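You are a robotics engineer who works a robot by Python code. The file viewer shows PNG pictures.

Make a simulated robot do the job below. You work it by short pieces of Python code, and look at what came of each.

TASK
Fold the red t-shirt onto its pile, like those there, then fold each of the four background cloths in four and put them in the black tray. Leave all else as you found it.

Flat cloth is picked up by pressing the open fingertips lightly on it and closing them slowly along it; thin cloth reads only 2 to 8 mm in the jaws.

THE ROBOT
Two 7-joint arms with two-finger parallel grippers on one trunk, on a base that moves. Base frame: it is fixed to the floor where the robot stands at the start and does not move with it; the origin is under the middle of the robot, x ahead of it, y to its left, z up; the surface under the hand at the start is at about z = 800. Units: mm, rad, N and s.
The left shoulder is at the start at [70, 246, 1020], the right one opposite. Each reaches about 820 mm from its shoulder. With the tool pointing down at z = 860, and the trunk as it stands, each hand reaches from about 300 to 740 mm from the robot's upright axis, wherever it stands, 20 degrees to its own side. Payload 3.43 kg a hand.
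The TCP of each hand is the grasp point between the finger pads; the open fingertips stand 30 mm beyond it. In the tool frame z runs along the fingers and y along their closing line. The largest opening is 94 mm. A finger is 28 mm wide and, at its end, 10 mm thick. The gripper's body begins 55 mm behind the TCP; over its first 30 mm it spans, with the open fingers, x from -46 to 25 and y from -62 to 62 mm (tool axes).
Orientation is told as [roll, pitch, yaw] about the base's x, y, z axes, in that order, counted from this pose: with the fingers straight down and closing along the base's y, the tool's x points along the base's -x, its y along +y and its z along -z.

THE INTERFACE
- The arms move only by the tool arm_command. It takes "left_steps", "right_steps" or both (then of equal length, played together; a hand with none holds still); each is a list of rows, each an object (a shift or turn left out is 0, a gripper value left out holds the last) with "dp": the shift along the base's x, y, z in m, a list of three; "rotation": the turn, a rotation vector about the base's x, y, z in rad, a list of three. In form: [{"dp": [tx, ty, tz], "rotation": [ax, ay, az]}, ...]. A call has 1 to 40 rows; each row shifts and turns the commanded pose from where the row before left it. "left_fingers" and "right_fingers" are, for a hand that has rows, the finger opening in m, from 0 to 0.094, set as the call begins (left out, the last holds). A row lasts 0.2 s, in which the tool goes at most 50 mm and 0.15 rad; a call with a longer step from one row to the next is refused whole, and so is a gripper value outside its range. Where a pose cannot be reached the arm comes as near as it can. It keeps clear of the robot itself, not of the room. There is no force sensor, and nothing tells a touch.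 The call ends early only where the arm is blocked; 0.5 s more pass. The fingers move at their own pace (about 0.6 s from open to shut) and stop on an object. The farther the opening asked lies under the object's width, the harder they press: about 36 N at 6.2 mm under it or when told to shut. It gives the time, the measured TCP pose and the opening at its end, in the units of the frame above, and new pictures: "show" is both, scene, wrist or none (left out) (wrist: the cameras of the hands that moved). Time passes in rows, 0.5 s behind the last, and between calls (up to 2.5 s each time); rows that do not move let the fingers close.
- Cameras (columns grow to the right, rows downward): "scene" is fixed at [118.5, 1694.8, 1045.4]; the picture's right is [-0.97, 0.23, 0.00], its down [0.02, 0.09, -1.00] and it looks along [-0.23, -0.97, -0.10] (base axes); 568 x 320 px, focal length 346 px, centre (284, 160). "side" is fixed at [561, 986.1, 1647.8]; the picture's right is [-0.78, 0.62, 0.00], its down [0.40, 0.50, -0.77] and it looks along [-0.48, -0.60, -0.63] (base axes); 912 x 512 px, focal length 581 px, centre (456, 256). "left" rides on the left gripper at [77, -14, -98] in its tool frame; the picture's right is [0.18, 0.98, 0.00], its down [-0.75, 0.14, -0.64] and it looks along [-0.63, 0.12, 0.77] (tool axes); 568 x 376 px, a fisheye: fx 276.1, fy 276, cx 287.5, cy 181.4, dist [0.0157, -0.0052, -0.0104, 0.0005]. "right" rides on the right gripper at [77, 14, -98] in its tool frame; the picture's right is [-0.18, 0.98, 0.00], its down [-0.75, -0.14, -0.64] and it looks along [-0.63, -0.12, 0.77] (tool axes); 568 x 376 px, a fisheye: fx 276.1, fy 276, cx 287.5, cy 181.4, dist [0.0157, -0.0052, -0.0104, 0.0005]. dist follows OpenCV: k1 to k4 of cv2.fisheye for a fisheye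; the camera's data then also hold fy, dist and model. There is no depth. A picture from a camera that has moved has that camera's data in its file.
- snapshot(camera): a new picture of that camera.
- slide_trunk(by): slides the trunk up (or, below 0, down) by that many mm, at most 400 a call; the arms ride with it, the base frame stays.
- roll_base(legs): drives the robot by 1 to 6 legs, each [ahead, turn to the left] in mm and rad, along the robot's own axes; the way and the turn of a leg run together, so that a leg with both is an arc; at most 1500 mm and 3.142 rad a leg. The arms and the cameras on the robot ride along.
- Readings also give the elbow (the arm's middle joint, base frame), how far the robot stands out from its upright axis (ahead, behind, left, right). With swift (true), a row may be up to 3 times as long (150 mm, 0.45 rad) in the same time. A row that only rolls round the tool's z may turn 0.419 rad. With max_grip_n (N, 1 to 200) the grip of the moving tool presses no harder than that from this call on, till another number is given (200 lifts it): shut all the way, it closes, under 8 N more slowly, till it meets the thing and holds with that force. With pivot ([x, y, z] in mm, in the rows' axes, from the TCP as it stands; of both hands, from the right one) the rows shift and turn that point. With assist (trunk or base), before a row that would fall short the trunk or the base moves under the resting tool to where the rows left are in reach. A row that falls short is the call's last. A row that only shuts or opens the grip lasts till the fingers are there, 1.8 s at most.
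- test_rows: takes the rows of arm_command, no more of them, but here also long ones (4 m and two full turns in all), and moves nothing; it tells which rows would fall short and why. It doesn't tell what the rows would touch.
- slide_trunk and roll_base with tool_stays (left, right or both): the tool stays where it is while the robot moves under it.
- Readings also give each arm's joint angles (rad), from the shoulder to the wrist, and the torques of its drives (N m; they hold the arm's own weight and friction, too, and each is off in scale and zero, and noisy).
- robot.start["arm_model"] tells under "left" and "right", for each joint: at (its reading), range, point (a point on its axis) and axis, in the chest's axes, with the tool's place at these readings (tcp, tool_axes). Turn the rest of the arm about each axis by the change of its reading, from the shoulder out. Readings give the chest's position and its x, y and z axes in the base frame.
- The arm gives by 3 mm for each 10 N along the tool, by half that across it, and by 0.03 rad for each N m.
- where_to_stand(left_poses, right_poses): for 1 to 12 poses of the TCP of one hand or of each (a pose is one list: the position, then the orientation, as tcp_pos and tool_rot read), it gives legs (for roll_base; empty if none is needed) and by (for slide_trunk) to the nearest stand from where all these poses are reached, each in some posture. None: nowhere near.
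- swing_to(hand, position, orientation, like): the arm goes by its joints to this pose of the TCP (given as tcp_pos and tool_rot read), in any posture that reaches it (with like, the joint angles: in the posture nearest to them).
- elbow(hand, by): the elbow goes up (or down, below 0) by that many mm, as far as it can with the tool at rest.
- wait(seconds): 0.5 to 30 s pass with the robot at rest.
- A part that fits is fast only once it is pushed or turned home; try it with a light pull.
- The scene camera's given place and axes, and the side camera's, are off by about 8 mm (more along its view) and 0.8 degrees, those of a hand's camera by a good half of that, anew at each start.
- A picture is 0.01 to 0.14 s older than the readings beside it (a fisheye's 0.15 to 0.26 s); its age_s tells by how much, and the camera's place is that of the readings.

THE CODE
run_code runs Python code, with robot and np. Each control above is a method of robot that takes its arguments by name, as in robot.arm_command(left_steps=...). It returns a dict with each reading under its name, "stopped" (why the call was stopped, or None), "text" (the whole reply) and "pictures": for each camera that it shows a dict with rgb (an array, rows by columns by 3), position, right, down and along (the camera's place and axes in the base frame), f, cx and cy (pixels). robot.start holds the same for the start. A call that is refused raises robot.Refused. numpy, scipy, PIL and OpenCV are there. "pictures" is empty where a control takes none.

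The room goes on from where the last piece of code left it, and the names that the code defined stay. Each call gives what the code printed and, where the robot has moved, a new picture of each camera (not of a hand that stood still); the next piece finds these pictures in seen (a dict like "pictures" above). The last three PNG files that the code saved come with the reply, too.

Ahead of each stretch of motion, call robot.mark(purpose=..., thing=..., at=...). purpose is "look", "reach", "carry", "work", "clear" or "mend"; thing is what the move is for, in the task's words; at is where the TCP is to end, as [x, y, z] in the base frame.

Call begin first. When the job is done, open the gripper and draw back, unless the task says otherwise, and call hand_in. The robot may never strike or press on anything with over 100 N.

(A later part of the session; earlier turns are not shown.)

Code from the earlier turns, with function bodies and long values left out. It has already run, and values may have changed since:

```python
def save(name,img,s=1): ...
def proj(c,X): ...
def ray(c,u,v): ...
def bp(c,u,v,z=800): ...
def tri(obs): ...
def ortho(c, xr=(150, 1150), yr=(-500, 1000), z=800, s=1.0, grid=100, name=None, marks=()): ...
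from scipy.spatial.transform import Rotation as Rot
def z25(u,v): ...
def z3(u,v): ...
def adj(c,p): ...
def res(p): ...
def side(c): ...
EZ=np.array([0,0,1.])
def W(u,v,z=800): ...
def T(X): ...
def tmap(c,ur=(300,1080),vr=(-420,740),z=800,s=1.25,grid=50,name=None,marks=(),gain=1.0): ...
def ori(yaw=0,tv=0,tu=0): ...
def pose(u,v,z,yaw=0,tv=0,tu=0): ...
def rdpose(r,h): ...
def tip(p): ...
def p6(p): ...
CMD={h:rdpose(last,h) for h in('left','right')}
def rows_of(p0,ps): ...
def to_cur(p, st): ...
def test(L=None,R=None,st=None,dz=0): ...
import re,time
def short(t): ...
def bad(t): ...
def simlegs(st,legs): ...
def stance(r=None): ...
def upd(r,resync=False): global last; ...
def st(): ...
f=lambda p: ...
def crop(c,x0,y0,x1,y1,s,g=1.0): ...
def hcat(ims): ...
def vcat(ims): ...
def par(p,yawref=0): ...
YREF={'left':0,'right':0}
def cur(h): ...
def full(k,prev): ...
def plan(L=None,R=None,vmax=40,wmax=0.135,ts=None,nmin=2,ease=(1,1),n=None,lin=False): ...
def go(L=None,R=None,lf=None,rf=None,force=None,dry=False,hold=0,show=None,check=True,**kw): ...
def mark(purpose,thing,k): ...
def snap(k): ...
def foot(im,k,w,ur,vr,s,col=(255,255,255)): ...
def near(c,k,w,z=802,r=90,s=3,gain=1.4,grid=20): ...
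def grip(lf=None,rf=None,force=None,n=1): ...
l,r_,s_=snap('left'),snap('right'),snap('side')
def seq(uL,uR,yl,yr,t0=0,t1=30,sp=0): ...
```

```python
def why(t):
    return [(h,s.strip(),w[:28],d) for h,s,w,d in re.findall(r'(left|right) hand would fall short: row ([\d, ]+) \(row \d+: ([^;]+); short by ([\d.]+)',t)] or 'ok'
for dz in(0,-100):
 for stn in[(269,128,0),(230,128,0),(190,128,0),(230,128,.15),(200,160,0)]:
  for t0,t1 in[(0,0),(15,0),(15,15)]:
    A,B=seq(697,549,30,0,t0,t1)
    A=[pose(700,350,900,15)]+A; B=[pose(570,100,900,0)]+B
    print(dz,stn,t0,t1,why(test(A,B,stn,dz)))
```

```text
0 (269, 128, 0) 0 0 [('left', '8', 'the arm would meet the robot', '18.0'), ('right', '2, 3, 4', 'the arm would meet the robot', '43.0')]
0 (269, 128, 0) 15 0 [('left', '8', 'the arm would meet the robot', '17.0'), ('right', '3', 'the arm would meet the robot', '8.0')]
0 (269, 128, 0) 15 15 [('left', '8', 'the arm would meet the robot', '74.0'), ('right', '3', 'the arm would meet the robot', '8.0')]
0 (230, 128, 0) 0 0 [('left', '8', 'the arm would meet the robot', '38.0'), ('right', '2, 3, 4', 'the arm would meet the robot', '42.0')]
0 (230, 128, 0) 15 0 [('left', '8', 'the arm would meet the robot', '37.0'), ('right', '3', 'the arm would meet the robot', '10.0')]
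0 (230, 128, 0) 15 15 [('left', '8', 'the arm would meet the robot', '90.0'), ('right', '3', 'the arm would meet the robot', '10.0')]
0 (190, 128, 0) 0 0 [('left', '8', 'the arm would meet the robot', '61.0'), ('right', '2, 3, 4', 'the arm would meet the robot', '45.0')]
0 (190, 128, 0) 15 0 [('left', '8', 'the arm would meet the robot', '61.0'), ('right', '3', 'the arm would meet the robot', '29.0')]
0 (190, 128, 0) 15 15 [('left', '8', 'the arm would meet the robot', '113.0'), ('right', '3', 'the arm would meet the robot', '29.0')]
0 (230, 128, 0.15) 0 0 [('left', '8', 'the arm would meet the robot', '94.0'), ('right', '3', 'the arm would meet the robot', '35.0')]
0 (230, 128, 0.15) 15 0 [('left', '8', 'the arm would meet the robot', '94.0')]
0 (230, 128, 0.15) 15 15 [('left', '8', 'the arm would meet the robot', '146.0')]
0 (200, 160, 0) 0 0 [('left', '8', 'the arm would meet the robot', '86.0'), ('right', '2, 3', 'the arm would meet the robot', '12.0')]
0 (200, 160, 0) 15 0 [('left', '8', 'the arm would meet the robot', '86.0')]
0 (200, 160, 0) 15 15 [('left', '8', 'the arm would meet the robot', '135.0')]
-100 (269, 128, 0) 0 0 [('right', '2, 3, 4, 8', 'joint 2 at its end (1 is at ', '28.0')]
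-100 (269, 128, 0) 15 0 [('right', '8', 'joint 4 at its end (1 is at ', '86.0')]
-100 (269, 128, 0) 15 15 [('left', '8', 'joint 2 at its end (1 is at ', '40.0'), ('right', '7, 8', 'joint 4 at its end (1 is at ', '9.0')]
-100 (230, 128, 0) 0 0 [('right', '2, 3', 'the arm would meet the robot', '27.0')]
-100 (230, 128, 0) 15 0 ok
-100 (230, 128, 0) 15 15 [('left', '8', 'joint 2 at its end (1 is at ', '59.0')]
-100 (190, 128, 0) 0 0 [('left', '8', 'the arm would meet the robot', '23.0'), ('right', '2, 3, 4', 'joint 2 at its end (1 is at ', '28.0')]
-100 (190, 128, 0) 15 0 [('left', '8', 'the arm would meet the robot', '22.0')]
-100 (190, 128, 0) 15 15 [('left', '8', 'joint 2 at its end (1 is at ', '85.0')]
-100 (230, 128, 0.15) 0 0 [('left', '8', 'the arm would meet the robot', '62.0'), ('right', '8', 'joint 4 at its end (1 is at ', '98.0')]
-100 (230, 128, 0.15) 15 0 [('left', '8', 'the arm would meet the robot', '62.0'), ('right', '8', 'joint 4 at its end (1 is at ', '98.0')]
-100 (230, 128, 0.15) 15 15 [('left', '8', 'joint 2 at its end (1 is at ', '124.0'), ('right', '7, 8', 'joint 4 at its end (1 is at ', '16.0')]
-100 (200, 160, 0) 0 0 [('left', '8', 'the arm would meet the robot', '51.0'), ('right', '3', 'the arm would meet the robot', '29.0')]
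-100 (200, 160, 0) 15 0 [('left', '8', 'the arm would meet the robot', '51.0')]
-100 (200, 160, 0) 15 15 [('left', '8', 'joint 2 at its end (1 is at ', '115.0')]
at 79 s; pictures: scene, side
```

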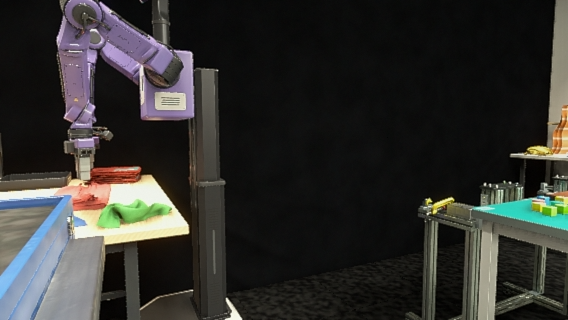

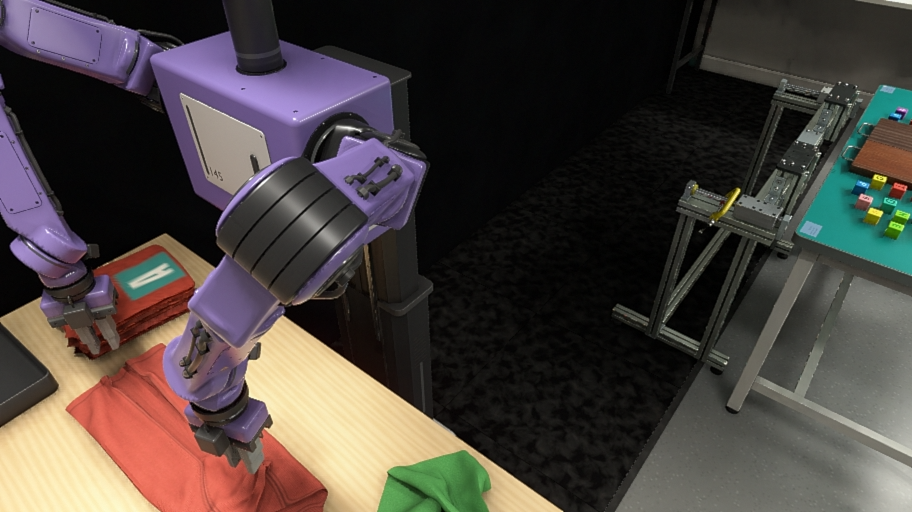

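```python
K1=[(392,870,-6,15),(392,803,-6,15),(335,875,-3,12),(250,960,3,6),(175,1020,10,0)]
K2=[(175,1020,10,0),(90,950,17,-6),(20,880,24,-12),(-45,822,30,-15)]
def PP(K): return [pose(697,v,z,-y,0,t) for v,z,t,y in K],[pose(550,v,z,y,0,t) for v,z,t,y in K]
for dz in (0,-50):
  for h in(.2,.3,.4):
    A,B=PP(K1); pre=lambda s:([pose(*T(W(s[0],s[1],900)+Rot.from_rotvec(EZ*s[2]).apply(W(400,250,0))))],[pose(*T(W(s[0],s[1],900)+Rot.from_rotvec(EZ*s[2]).apply(W(330,-50,0))))])
    s=(269,128,h); a,b=pre(s); print('K1',dz,h,why(test(a+A,b+B,s,dz)))
  for h in(-.2,-.3,-.4,-.5,-.6):
    A,B=PP(K2); s=(269,128,h); a,b=pre(s); print('K2',dz,h,why(test(a+A,b+B,s,dz)))
```

```text
K1 0 0.2 [('right', '2, 3', 'the arm would meet the robot', '11.0')]
K1 0 0.3 ok
K1 0 0.4 [('left', '2, 3', 'joint 7 at its end (1 is at ', '22.0'), ('right', '3, 6', 'the arm would meet the other', '43.0')]
K2 0 -0.2 [('left', '5', 'the arm would meet the robot', '52.0')]
K2 0 -0.3 [('left', '5', 'the arm is stretched', '11.0')]
K2 0 -0.4 ok
K2 0 -0.5 ok
K2 0 -0.6 [('right', '2', 'the arm would meet the robot', '36.0')]
K1 -50 0.2 [('right', '2, 3', 'the arm would meet the robot', '7.0')]
K1 -50 0.3 ok
K1 -50 0.4 [('left', '2, 3', 'joint 7 at its end (1 is at ', '25.0'), ('right', '3, 6', 'the arm would meet the other', '46.0')]
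K2 -50 -0.2 [('left', '5', 'the arm would meet the robot', '27.0')]
K2 -50 -0.3 ok
K2 -50 -0.4 ok
K2 -50 -0.5 ok
K2 -50 -0.6 [('right', '2', 'the arm would meet the robot', '33.0')]
at 79 s; pictures: scene, side
```

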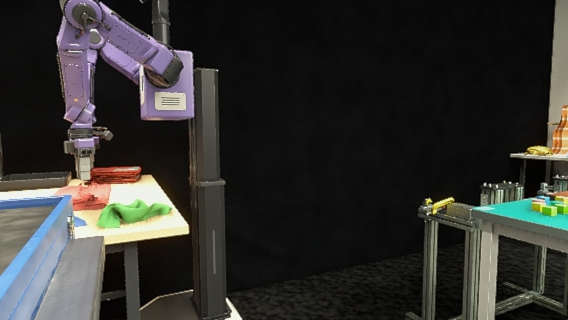

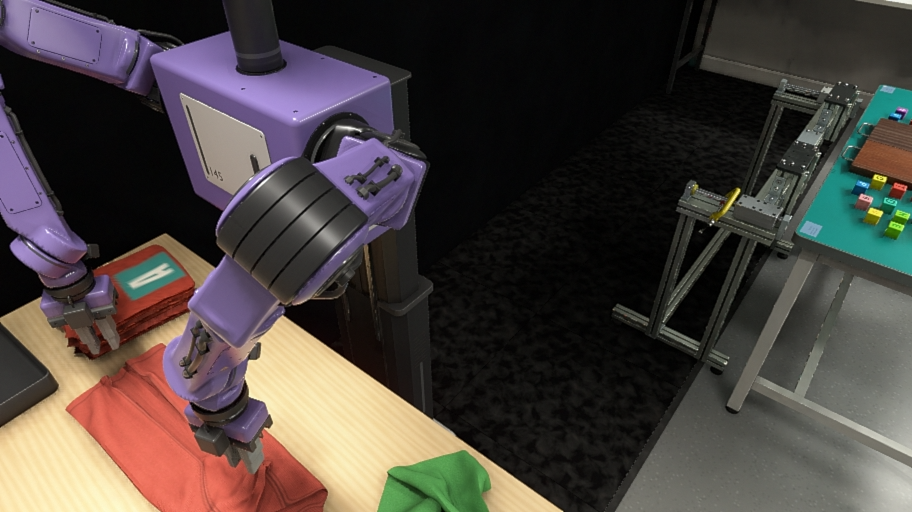

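```python
def roll(legs,stay=None):
    kw={'tool_stays':stay} if stay else {}
    r=upd(robot.roll_base(legs=legs,**kw))
    for h in('left','right'):
        if stay not in('both',h): 
            CMD[h]=rdpose(r,h); YREF[h]=par(CMD[h],YREF[h])[3]
    if r['stopped']: print('STOPPED',r['stopped'])
    return r
mark('reach','red t-shirt (shoulder corners)',(697,392,803,-5))
roll([[0,0.29]]); st()
go([(640,405,885,15,0,0),(690,396,870,0,0,-3),(697,394,840,-5,0,-6)],[(600,170,895,50,0,0),(555,330,880,22,0,-2),(550,394,840,15,0,-6)],lf=32,rf=32,vmax=42); st()
l,r_,s_=snap('left'),snap('right'),snap('side')
save('a.png',hcat([near(l,(697,394,803,-5),32,z=804,r=70,s=4),near(r_,(550,394,803,15),32,z=804,r=70,s=4)]))
```

```text
left tip [532.9 407.5 885.4] cmd [532.9 407.5 885.4] rot err 0.000 grip 19.4 q [ 2.16  0.55  0.41  2.32  1.22  0.74 -1.45]
right tip [660.6  49.8 885.9] cmd [660.6  49.8 885.9] rot err 0.000 grip 19.5 q [ 2.31  0.07  0.2   2.25 -1.17 -0.24  0.33]
stance [271.15 130.61   0.29] chest z 1256.6 stopped None t 80.5
left tip [696.3 393.8 842.8] cmd [697. 394. 840.] rot err 0.002 grip 31.5 q [ 1.79  0.39  0.68  1.62  1.7   0.82 -2.79]
right tip [549.8 394.  842.4] cmd [550. 394. 840.] rot err 0.007 grip 31.5 q [ 1.31 -0.36  1.19  1.14 -1.18 -1.57  2.05]
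stance [271.13 130.51   0.29] chest z 1257.1 stopped None t 85.3
at 85 s; pictures: scene, right, left, side, a.png
```

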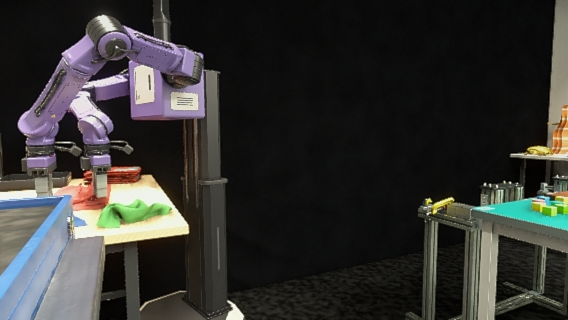

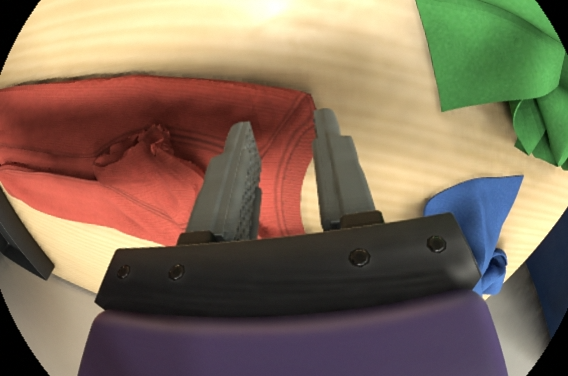

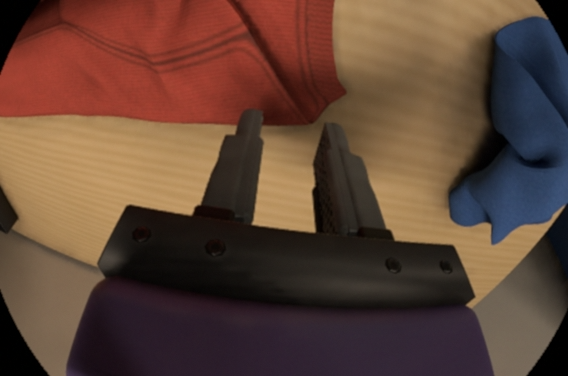

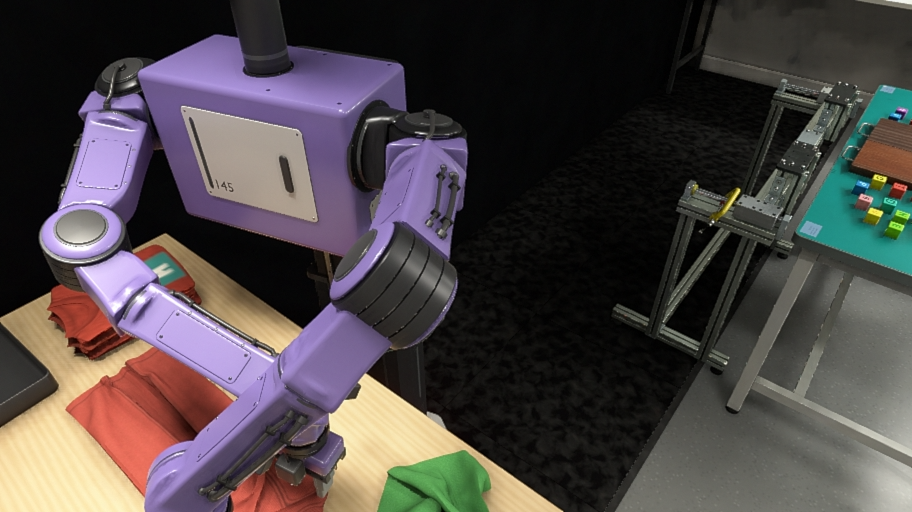

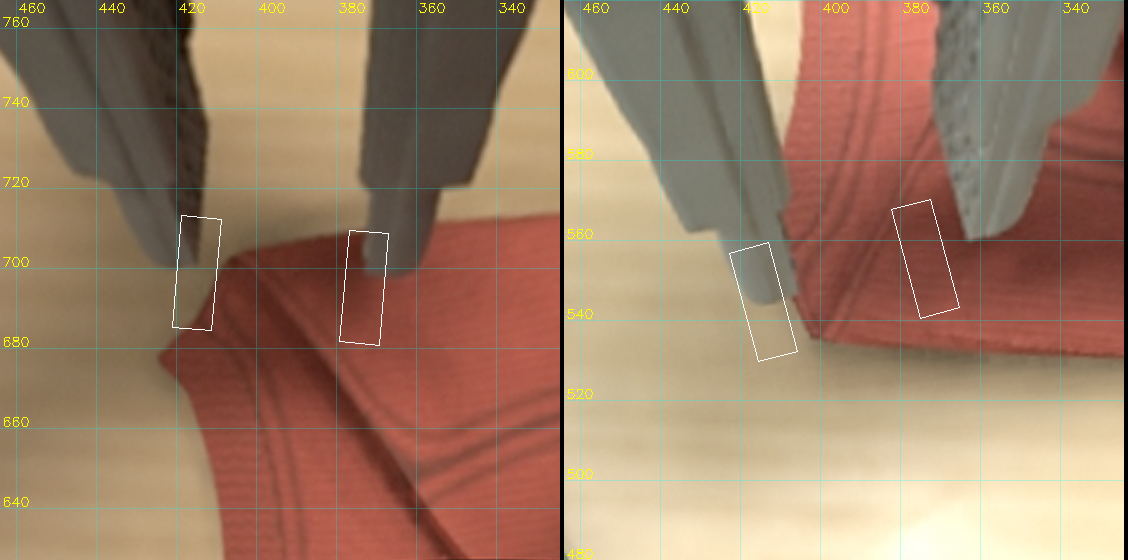

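```python
go([(695,395,799,-8,0,-6)],[(549,394,799,19,0,-6)],vmax=14); st()
grip(0,0,30); st()
l,r_=snap('left'),snap('right')
save('a.png',hcat([crop(l,200,40,380,200,4,1.6),crop(r_,200,40,380,200,4,1.3)]))
```

```text
rows 3 right hand would fall short: row 3 (row 3: the arm would meet the robot's body; short by 12.0 mm and 0.017 rad; the last pose is in reach with the trunk moved by -50.0 mm; with assist the robot looks for a place from which the rows are in reach)
Traceback (most recent call last):
  File "code48", line 2, in <module>
    go([(695,395,799,-8,0,-6)],[(549,394,799,19,0,-6)],vmax=14); st()
    ~~^^^^^^^^^^^^^^^^^^^^^^^^^^^^^^^^^^^^^^^^^^^^^^^^^^^^^^^^^
  File "code15", line 46, in go
    raise RuntimeError('not in reach')
RuntimeError: not in reach
at 85 s; pictures: scene, side
```

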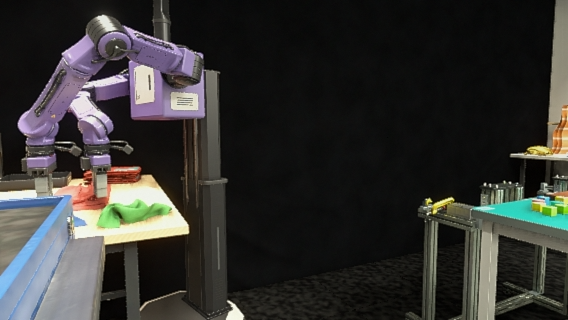

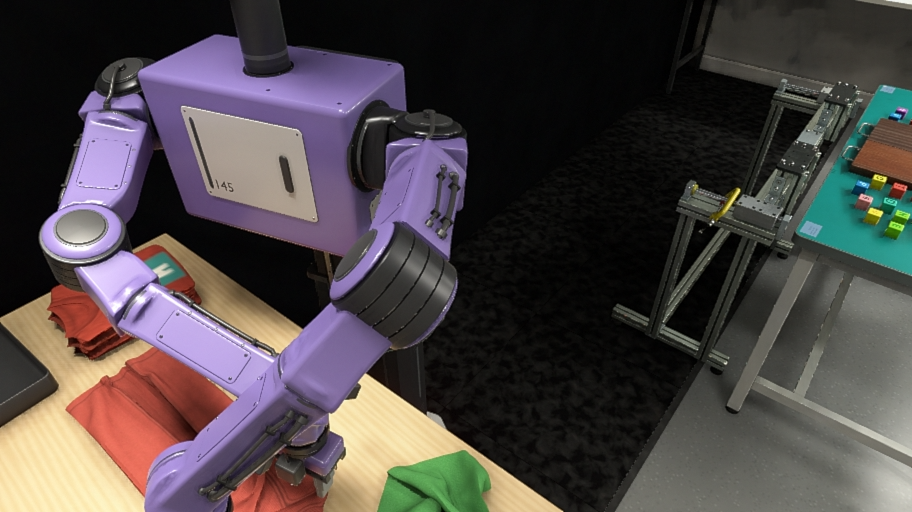

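```python
def slide(by,stay=None):
    kw={'tool_stays':stay} if stay else {}
    r=upd(robot.slide_trunk(by=by,**kw))
    for h in('left','right'):
        if stay not in('both',h): CMD[h]=rdpose(r,h); YREF[h]=par(CMD[h],YREF[h])[3]
    if r['stopped']: print('STOPPED',r['stopped'])
    return r
slide(-30); st()
go([(695,395,801,-8,0,-6)],[(549,394,801,19,0,-6)],vmax=8); st()
```

```text
left tip [695.9 393.9 813.6] cmd [695.9 393.9 813.6] rot err 0.000 grip 31.5 q [ 1.79  0.4   0.68  1.63  1.7   0.83 -2.79]
right tip [550.6 394.8 811.7] cmd [550.6 394.8 811.7] rot err 0.000 grip 31.5 q [ 1.31 -0.36  1.2   1.14 -1.19 -1.57  2.05]
stance [271.15 130.61   0.29] chest z 1227.1 stopped None t 86.2
left tip [696.3 394.3 803.2] cmd [695. 395. 801.] rot err 0.004 grip 31.5 q [ 1.76  0.39  0.69  1.6   1.7   0.82 -2.84]
right tip [549.2 394.  803. ] cmd [549. 394. 801.] rot err 0.010 grip 31.5 q [ 1.29 -0.36  1.18  1.13 -1.22 -1.55  1.97]
stance [271.15 130.61   0.29] chest z 1227.3 stopped None t 87.1
at 87 s; pictures: scene, right, left, side
```

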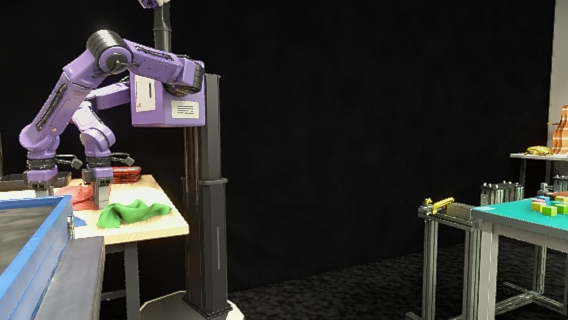

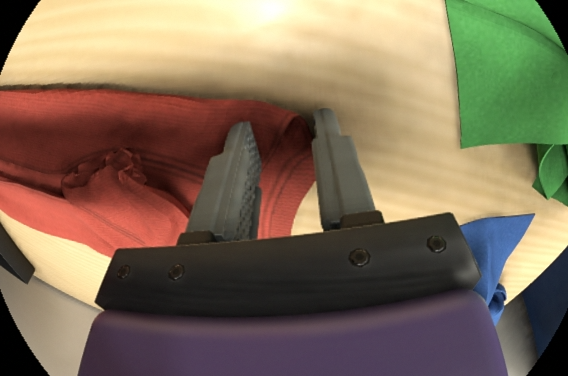

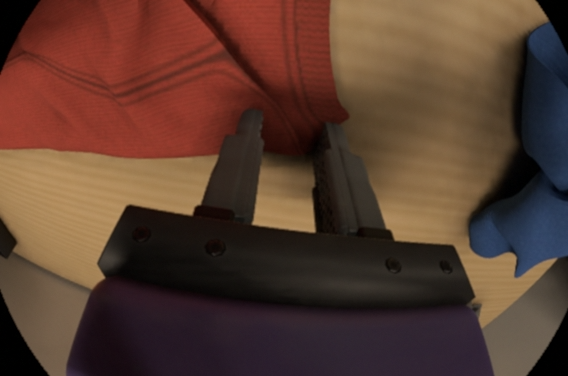

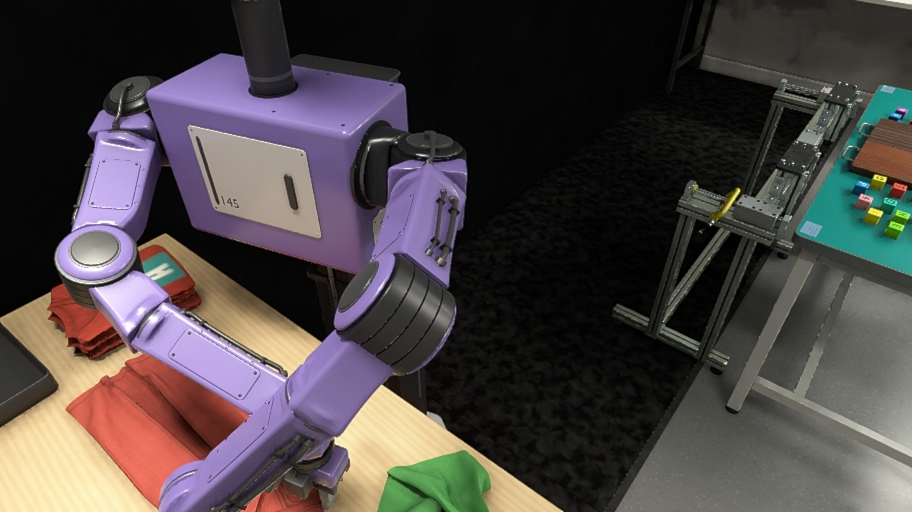

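```python
grip(0,0,30); st()
l,r_=snap('left'),snap('right')
save('a.png',hcat([crop(l,200,40,380,200,4,1.6),crop(r_,200,40,380,200,4,1.3)]))
```

```text
left tip [695.  393.4 805.3] cmd [695. 395. 801.] rot err 0.002 grip 2.1 q [ 1.76  0.39  0.69  1.6   1.7   0.82 -2.85]
right tip [547.8 393.5 804.6] cmd [549. 394. 801.] rot err 0.005 grip 2.9 q [ 1.29 -0.36  1.18  1.13 -1.21 -1.55  1.97]
stance [271.13 130.51   0.29] chest z 1227.2 stopped None t 91.0
at 91 s; pictures: scene, right, left, side, a.png
```

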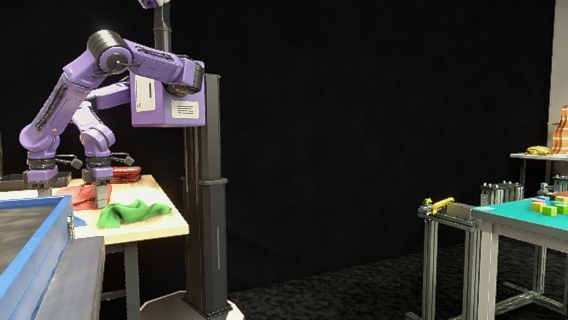

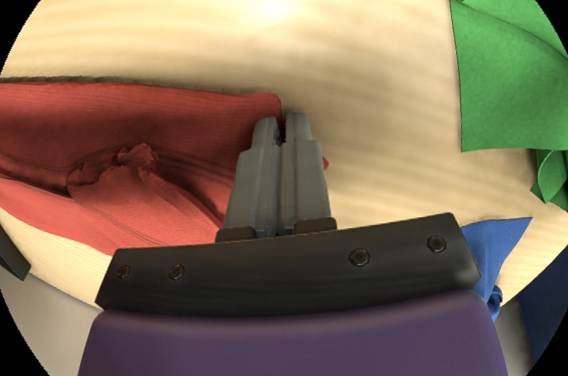

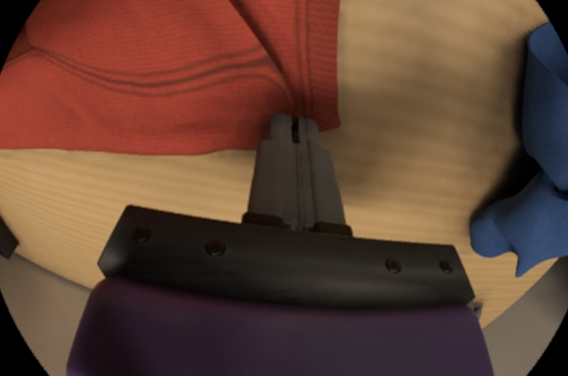

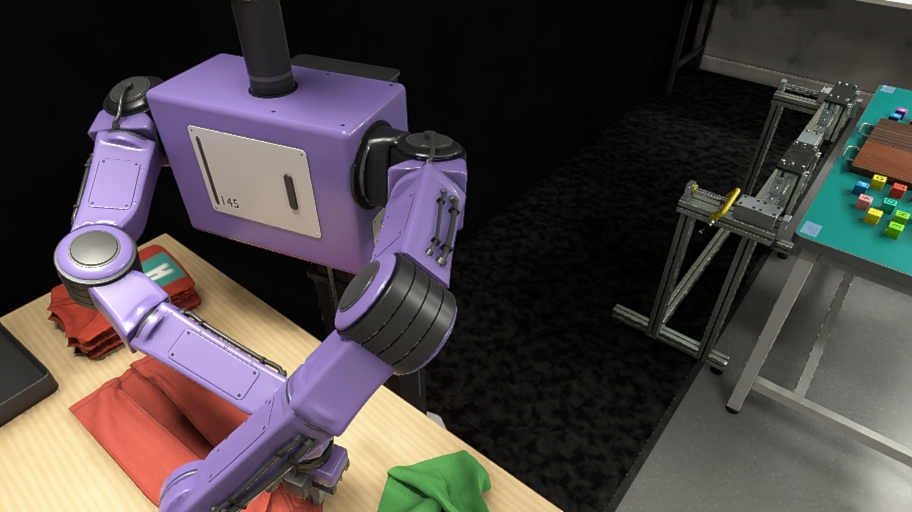

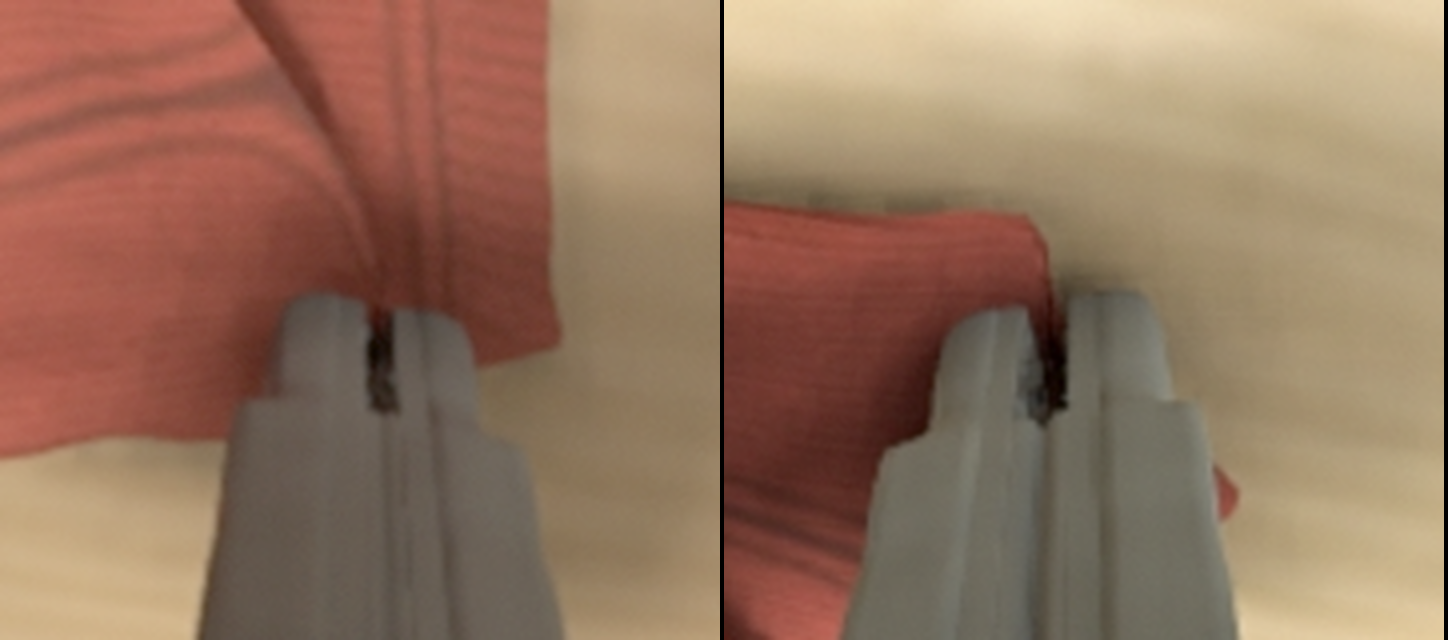

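```python
mark('work','red t-shirt (fold in half)',(695,-40,822,12,0,28))
go([(695,375,842,-8,0,-4)],[(549,374,842,18,0,-4)],vmax=16); st()
l,r_=snap('left'),snap('right')
save('a.png',hcat([crop(l,170,0,410,200,3,1.6),crop(r_,170,0,410,200,3,1.3)]))
```

```text
left tip [695.3 375.1 841.4] cmd [695. 375. 842.] rot err 0.007 grip 2.1 q [ 1.86  0.36  0.7   1.68  1.68  0.88 -2.77]
right tip [549.5 372.9 841.1] cmd [549. 374. 842.] rot err 0.007 grip 2.9 q [ 1.4  -0.23  1.23  1.38 -1.2  -1.56  2.09]
stance [271.13 130.51   0.29] chest z 1228.7 stopped None t 92.2
at 92 s; pictures: scene, right, left, side, a.png
```

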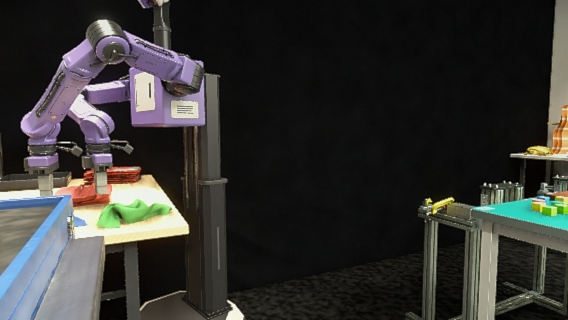

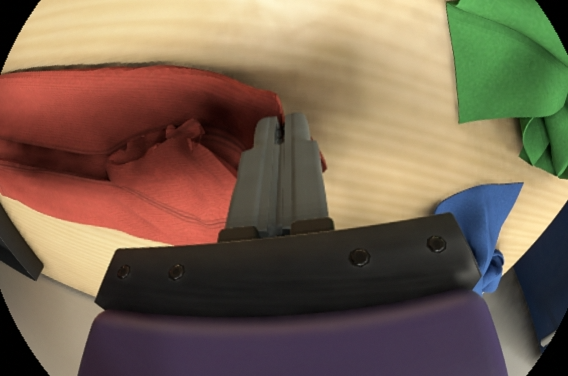

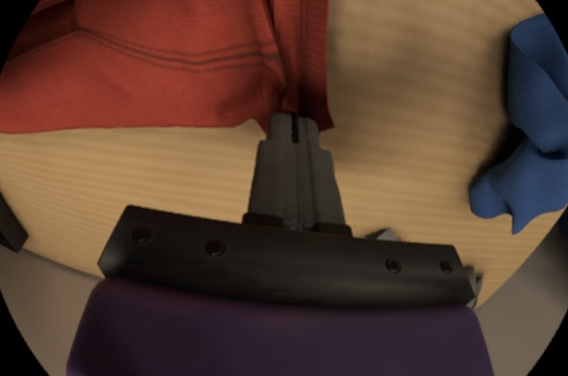

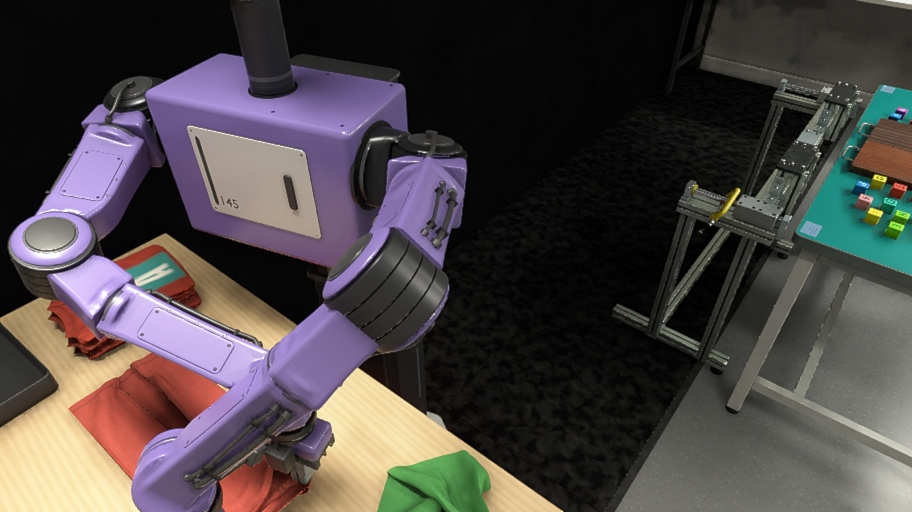

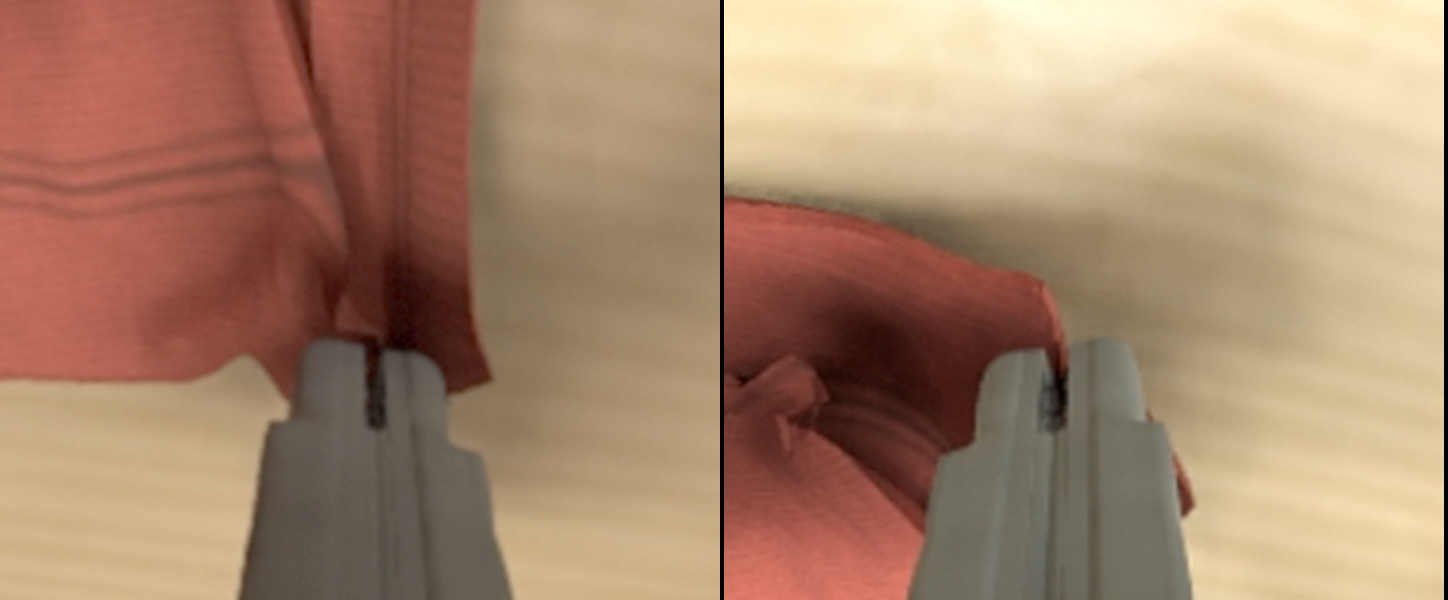

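```python
go([(695,320,897,-6,0,-1),(695,250,962,-3,0,4),(695,180,1008,0,0,9)],[(549,320,897,14,0,-1),(549,250,962,7,0,4),(549,180,1008,0,0,9)],vmax=30); st()
roll([[0,-0.72]],'both'); st()
```

```text
left tip [ 695.5  178.6 1007.6] cmd [ 695.  180. 1008.] rot err 0.006 grip 2.1 q [ 2.18 -0.18  0.99  1.52  1.84  1.4  -2.5 ]
right tip [ 549.7  179.4 1007.8] cmd [ 549.  180. 1008.] rot err 0.004 grip 2.9 q [ 1.82  0.63  1.37  2.46 -1.14 -1.48  2.54]
stance [271.13 130.51   0.29] chest z 1228.5 stopped None t 95.0
left tip [ 695.7  177.7 1008.9] cmd [ 695.  180. 1008.] rot err 0.009 grip 2.1 q [ 2.6   0.63  0.48  2.27  1.72  1.24 -2.04]
right tip [ 549.4  179.9 1007. ] cmd [ 549.  180. 1008.] rot err 0.010 grip 2.9 q [ 1.67 -0.1   1.51  1.9  -1.04 -1.57  2.03]
stance [264.35 130.9   -0.43] chest z 1228.4 stopped None t 102.0
at 102 s; pictures: scene, right, left, side
```

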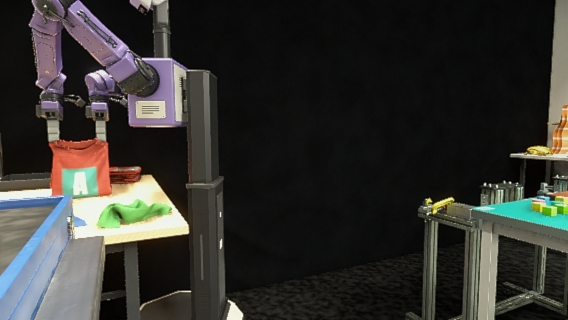

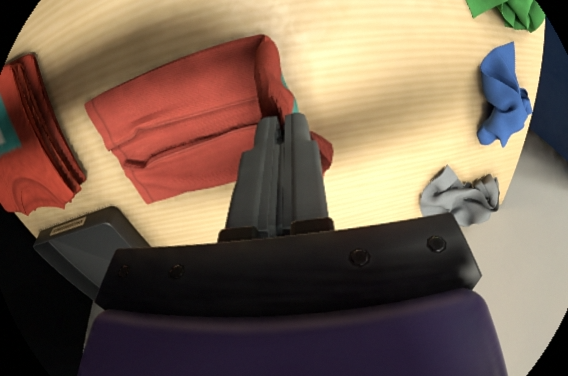

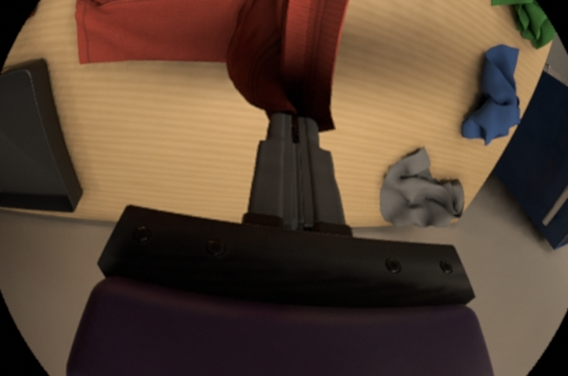

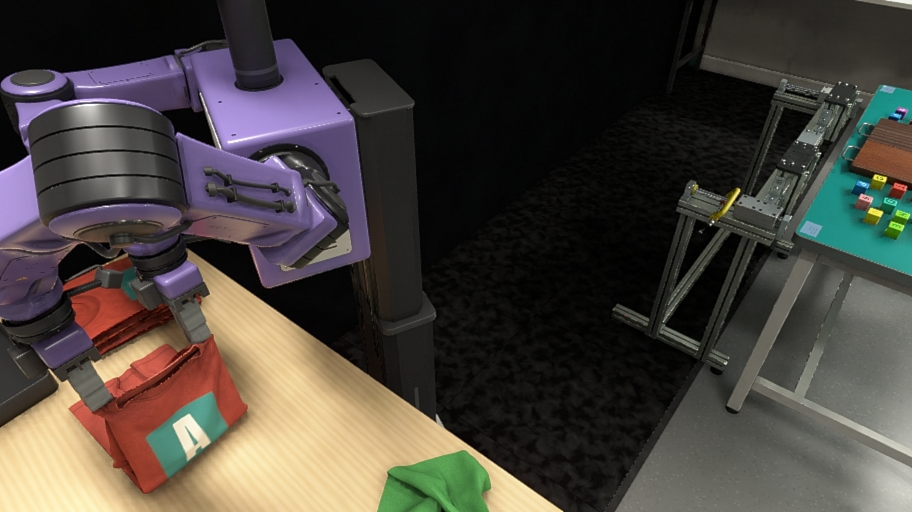

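```python
save('a.png',hcat([crop(seen['side'],55,320,265,505,4,1.2),crop(seen['scene'],30,120,130,210,8,1.0)]))
save('b.png',hcat([tmap(seen['right'],ur=(480,780),vr=(-120,300),s=1.8,z=806,gain=1.2),tmap(side(seen['side']),ur=(480,780),vr=(-120,300),s=1.8,z=806)]))
```

```text
at 102 s; pictures: a.png, b.png
```

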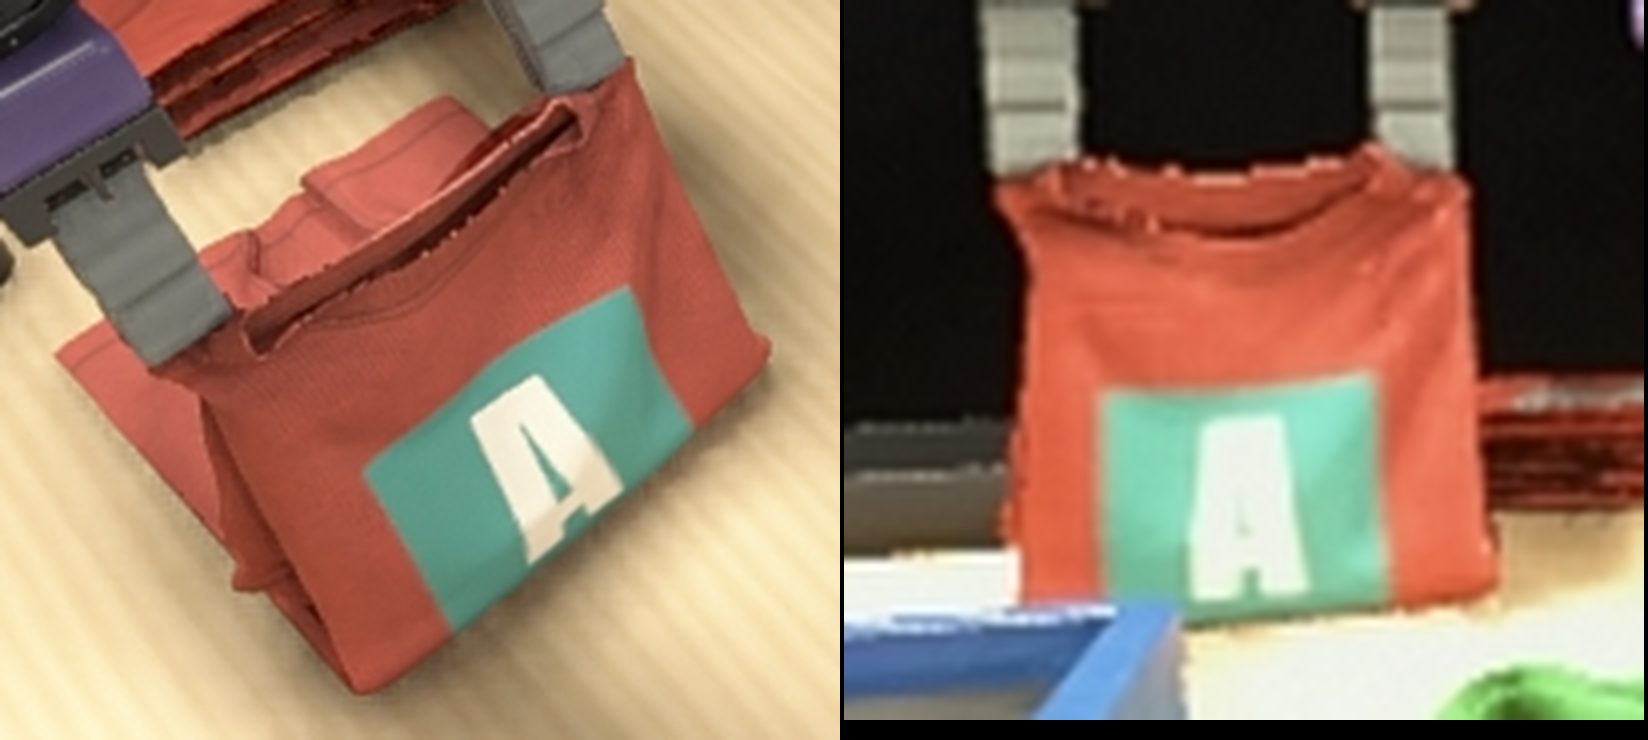

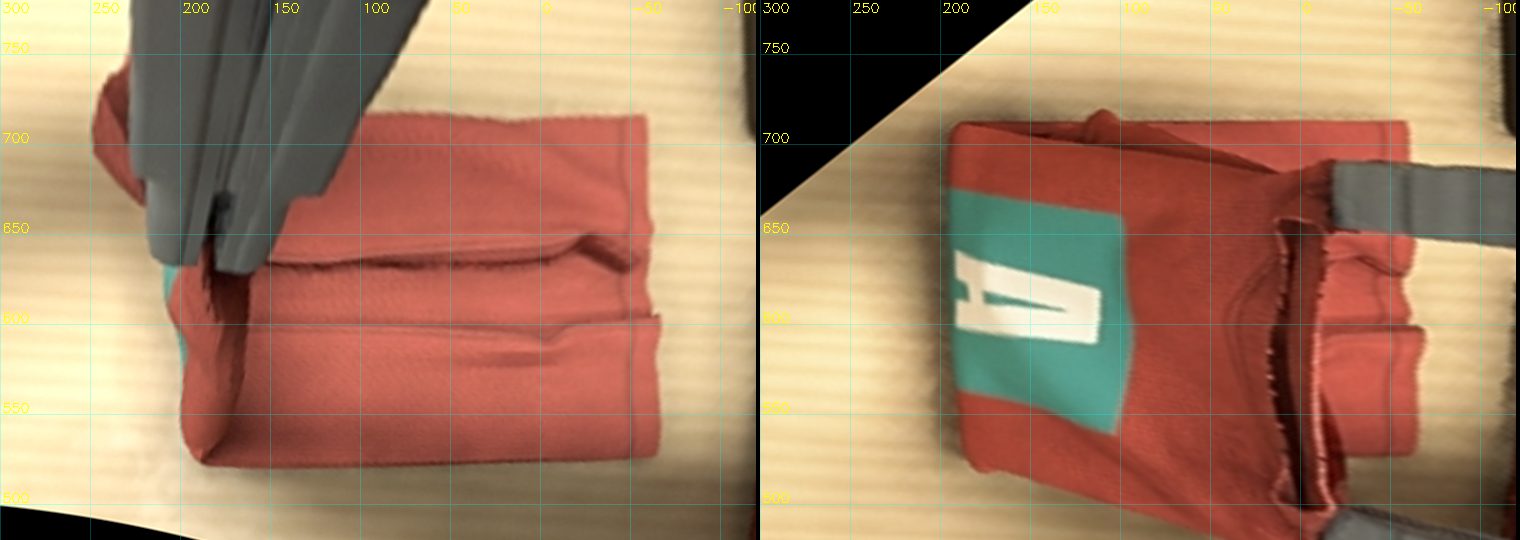

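```python
go([(695,105,945,4,0,15),(695,30,878,8,0,22),(695,-42,826,10,0,28)],[(548,105,945,-4,0,15),(547,30,878,-9,0,22),(546,-42,826,-12,0,28)],vmax=26); st()
l,r_,s_=snap('left'),snap('right'),snap('side')
save('a.png',hcat([tmap(l,ur=(480,780),vr=(-120,220),s=1.6,z=810,gain=1.4),tmap(r_,ur=(480,780),vr=(-120,220),s=1.6,z=810,gain=1.2),tmap(s_,ur=(480,780),vr=(-120,220),s=1.6,z=812)]))
```

```text
left tip [697.  -43.8 829.1] cmd [695. -42. 826.] rot err 0.013 grip 2.1 q [ 1.63 -0.3   0.66  1.    1.71  1.62 -1.99]
right tip [545.6 -43.9 827.9] cmd [546. -42. 826.] rot err 0.017 grip 2.8 q [ 1.16  0.82  1.36  2.05 -1.43 -1.05  1.24]
stance [264.35 130.9   -0.43] chest z 1228.8 stopped None t 105.6
at 106 s; pictures: scene, right, left, side, a.png
```

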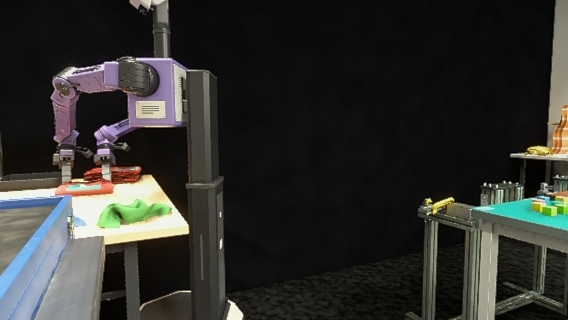

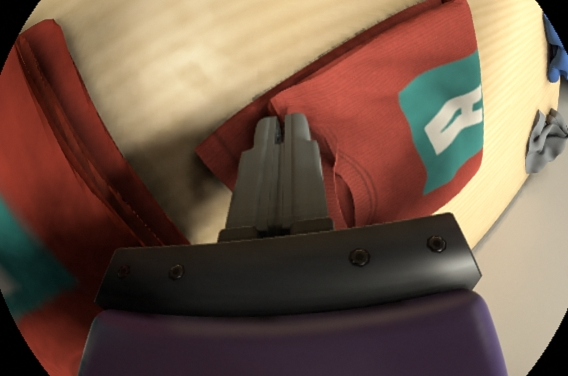

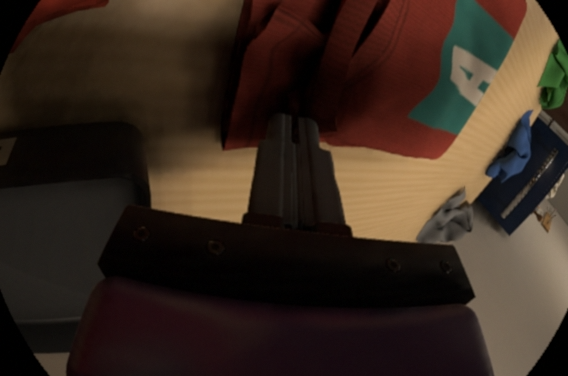

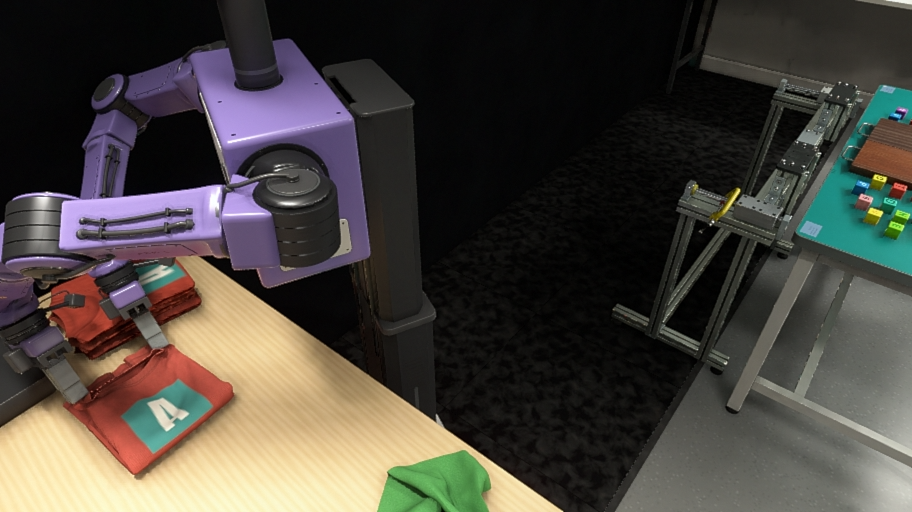

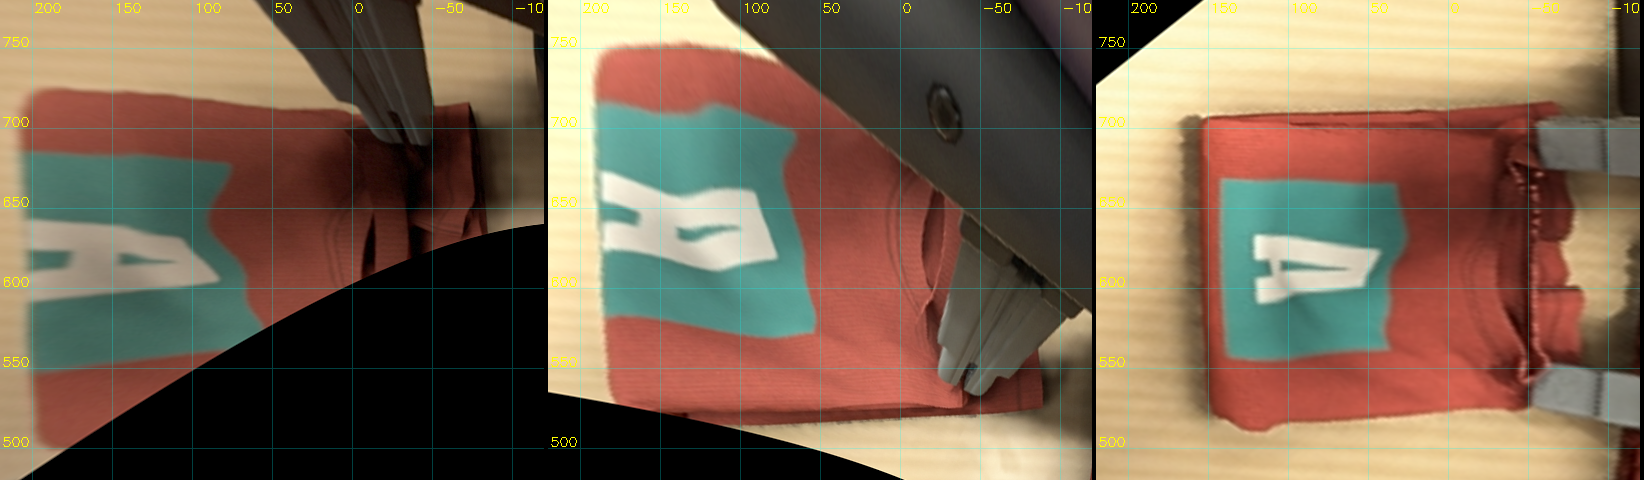

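```python
save('a.png',hcat([crop(seen['side'],50,325,245,485,4,1.3),crop(seen['right'],180,60,400,250,4,1.6)]))
save('b.png',hcat([crop(seen['left'],200,0,420,180,4,2.0),crop(seen['scene'],40,160,130,210,9,1.0)]))
```

```text
at 106 s; pictures: a.png, b.png
```

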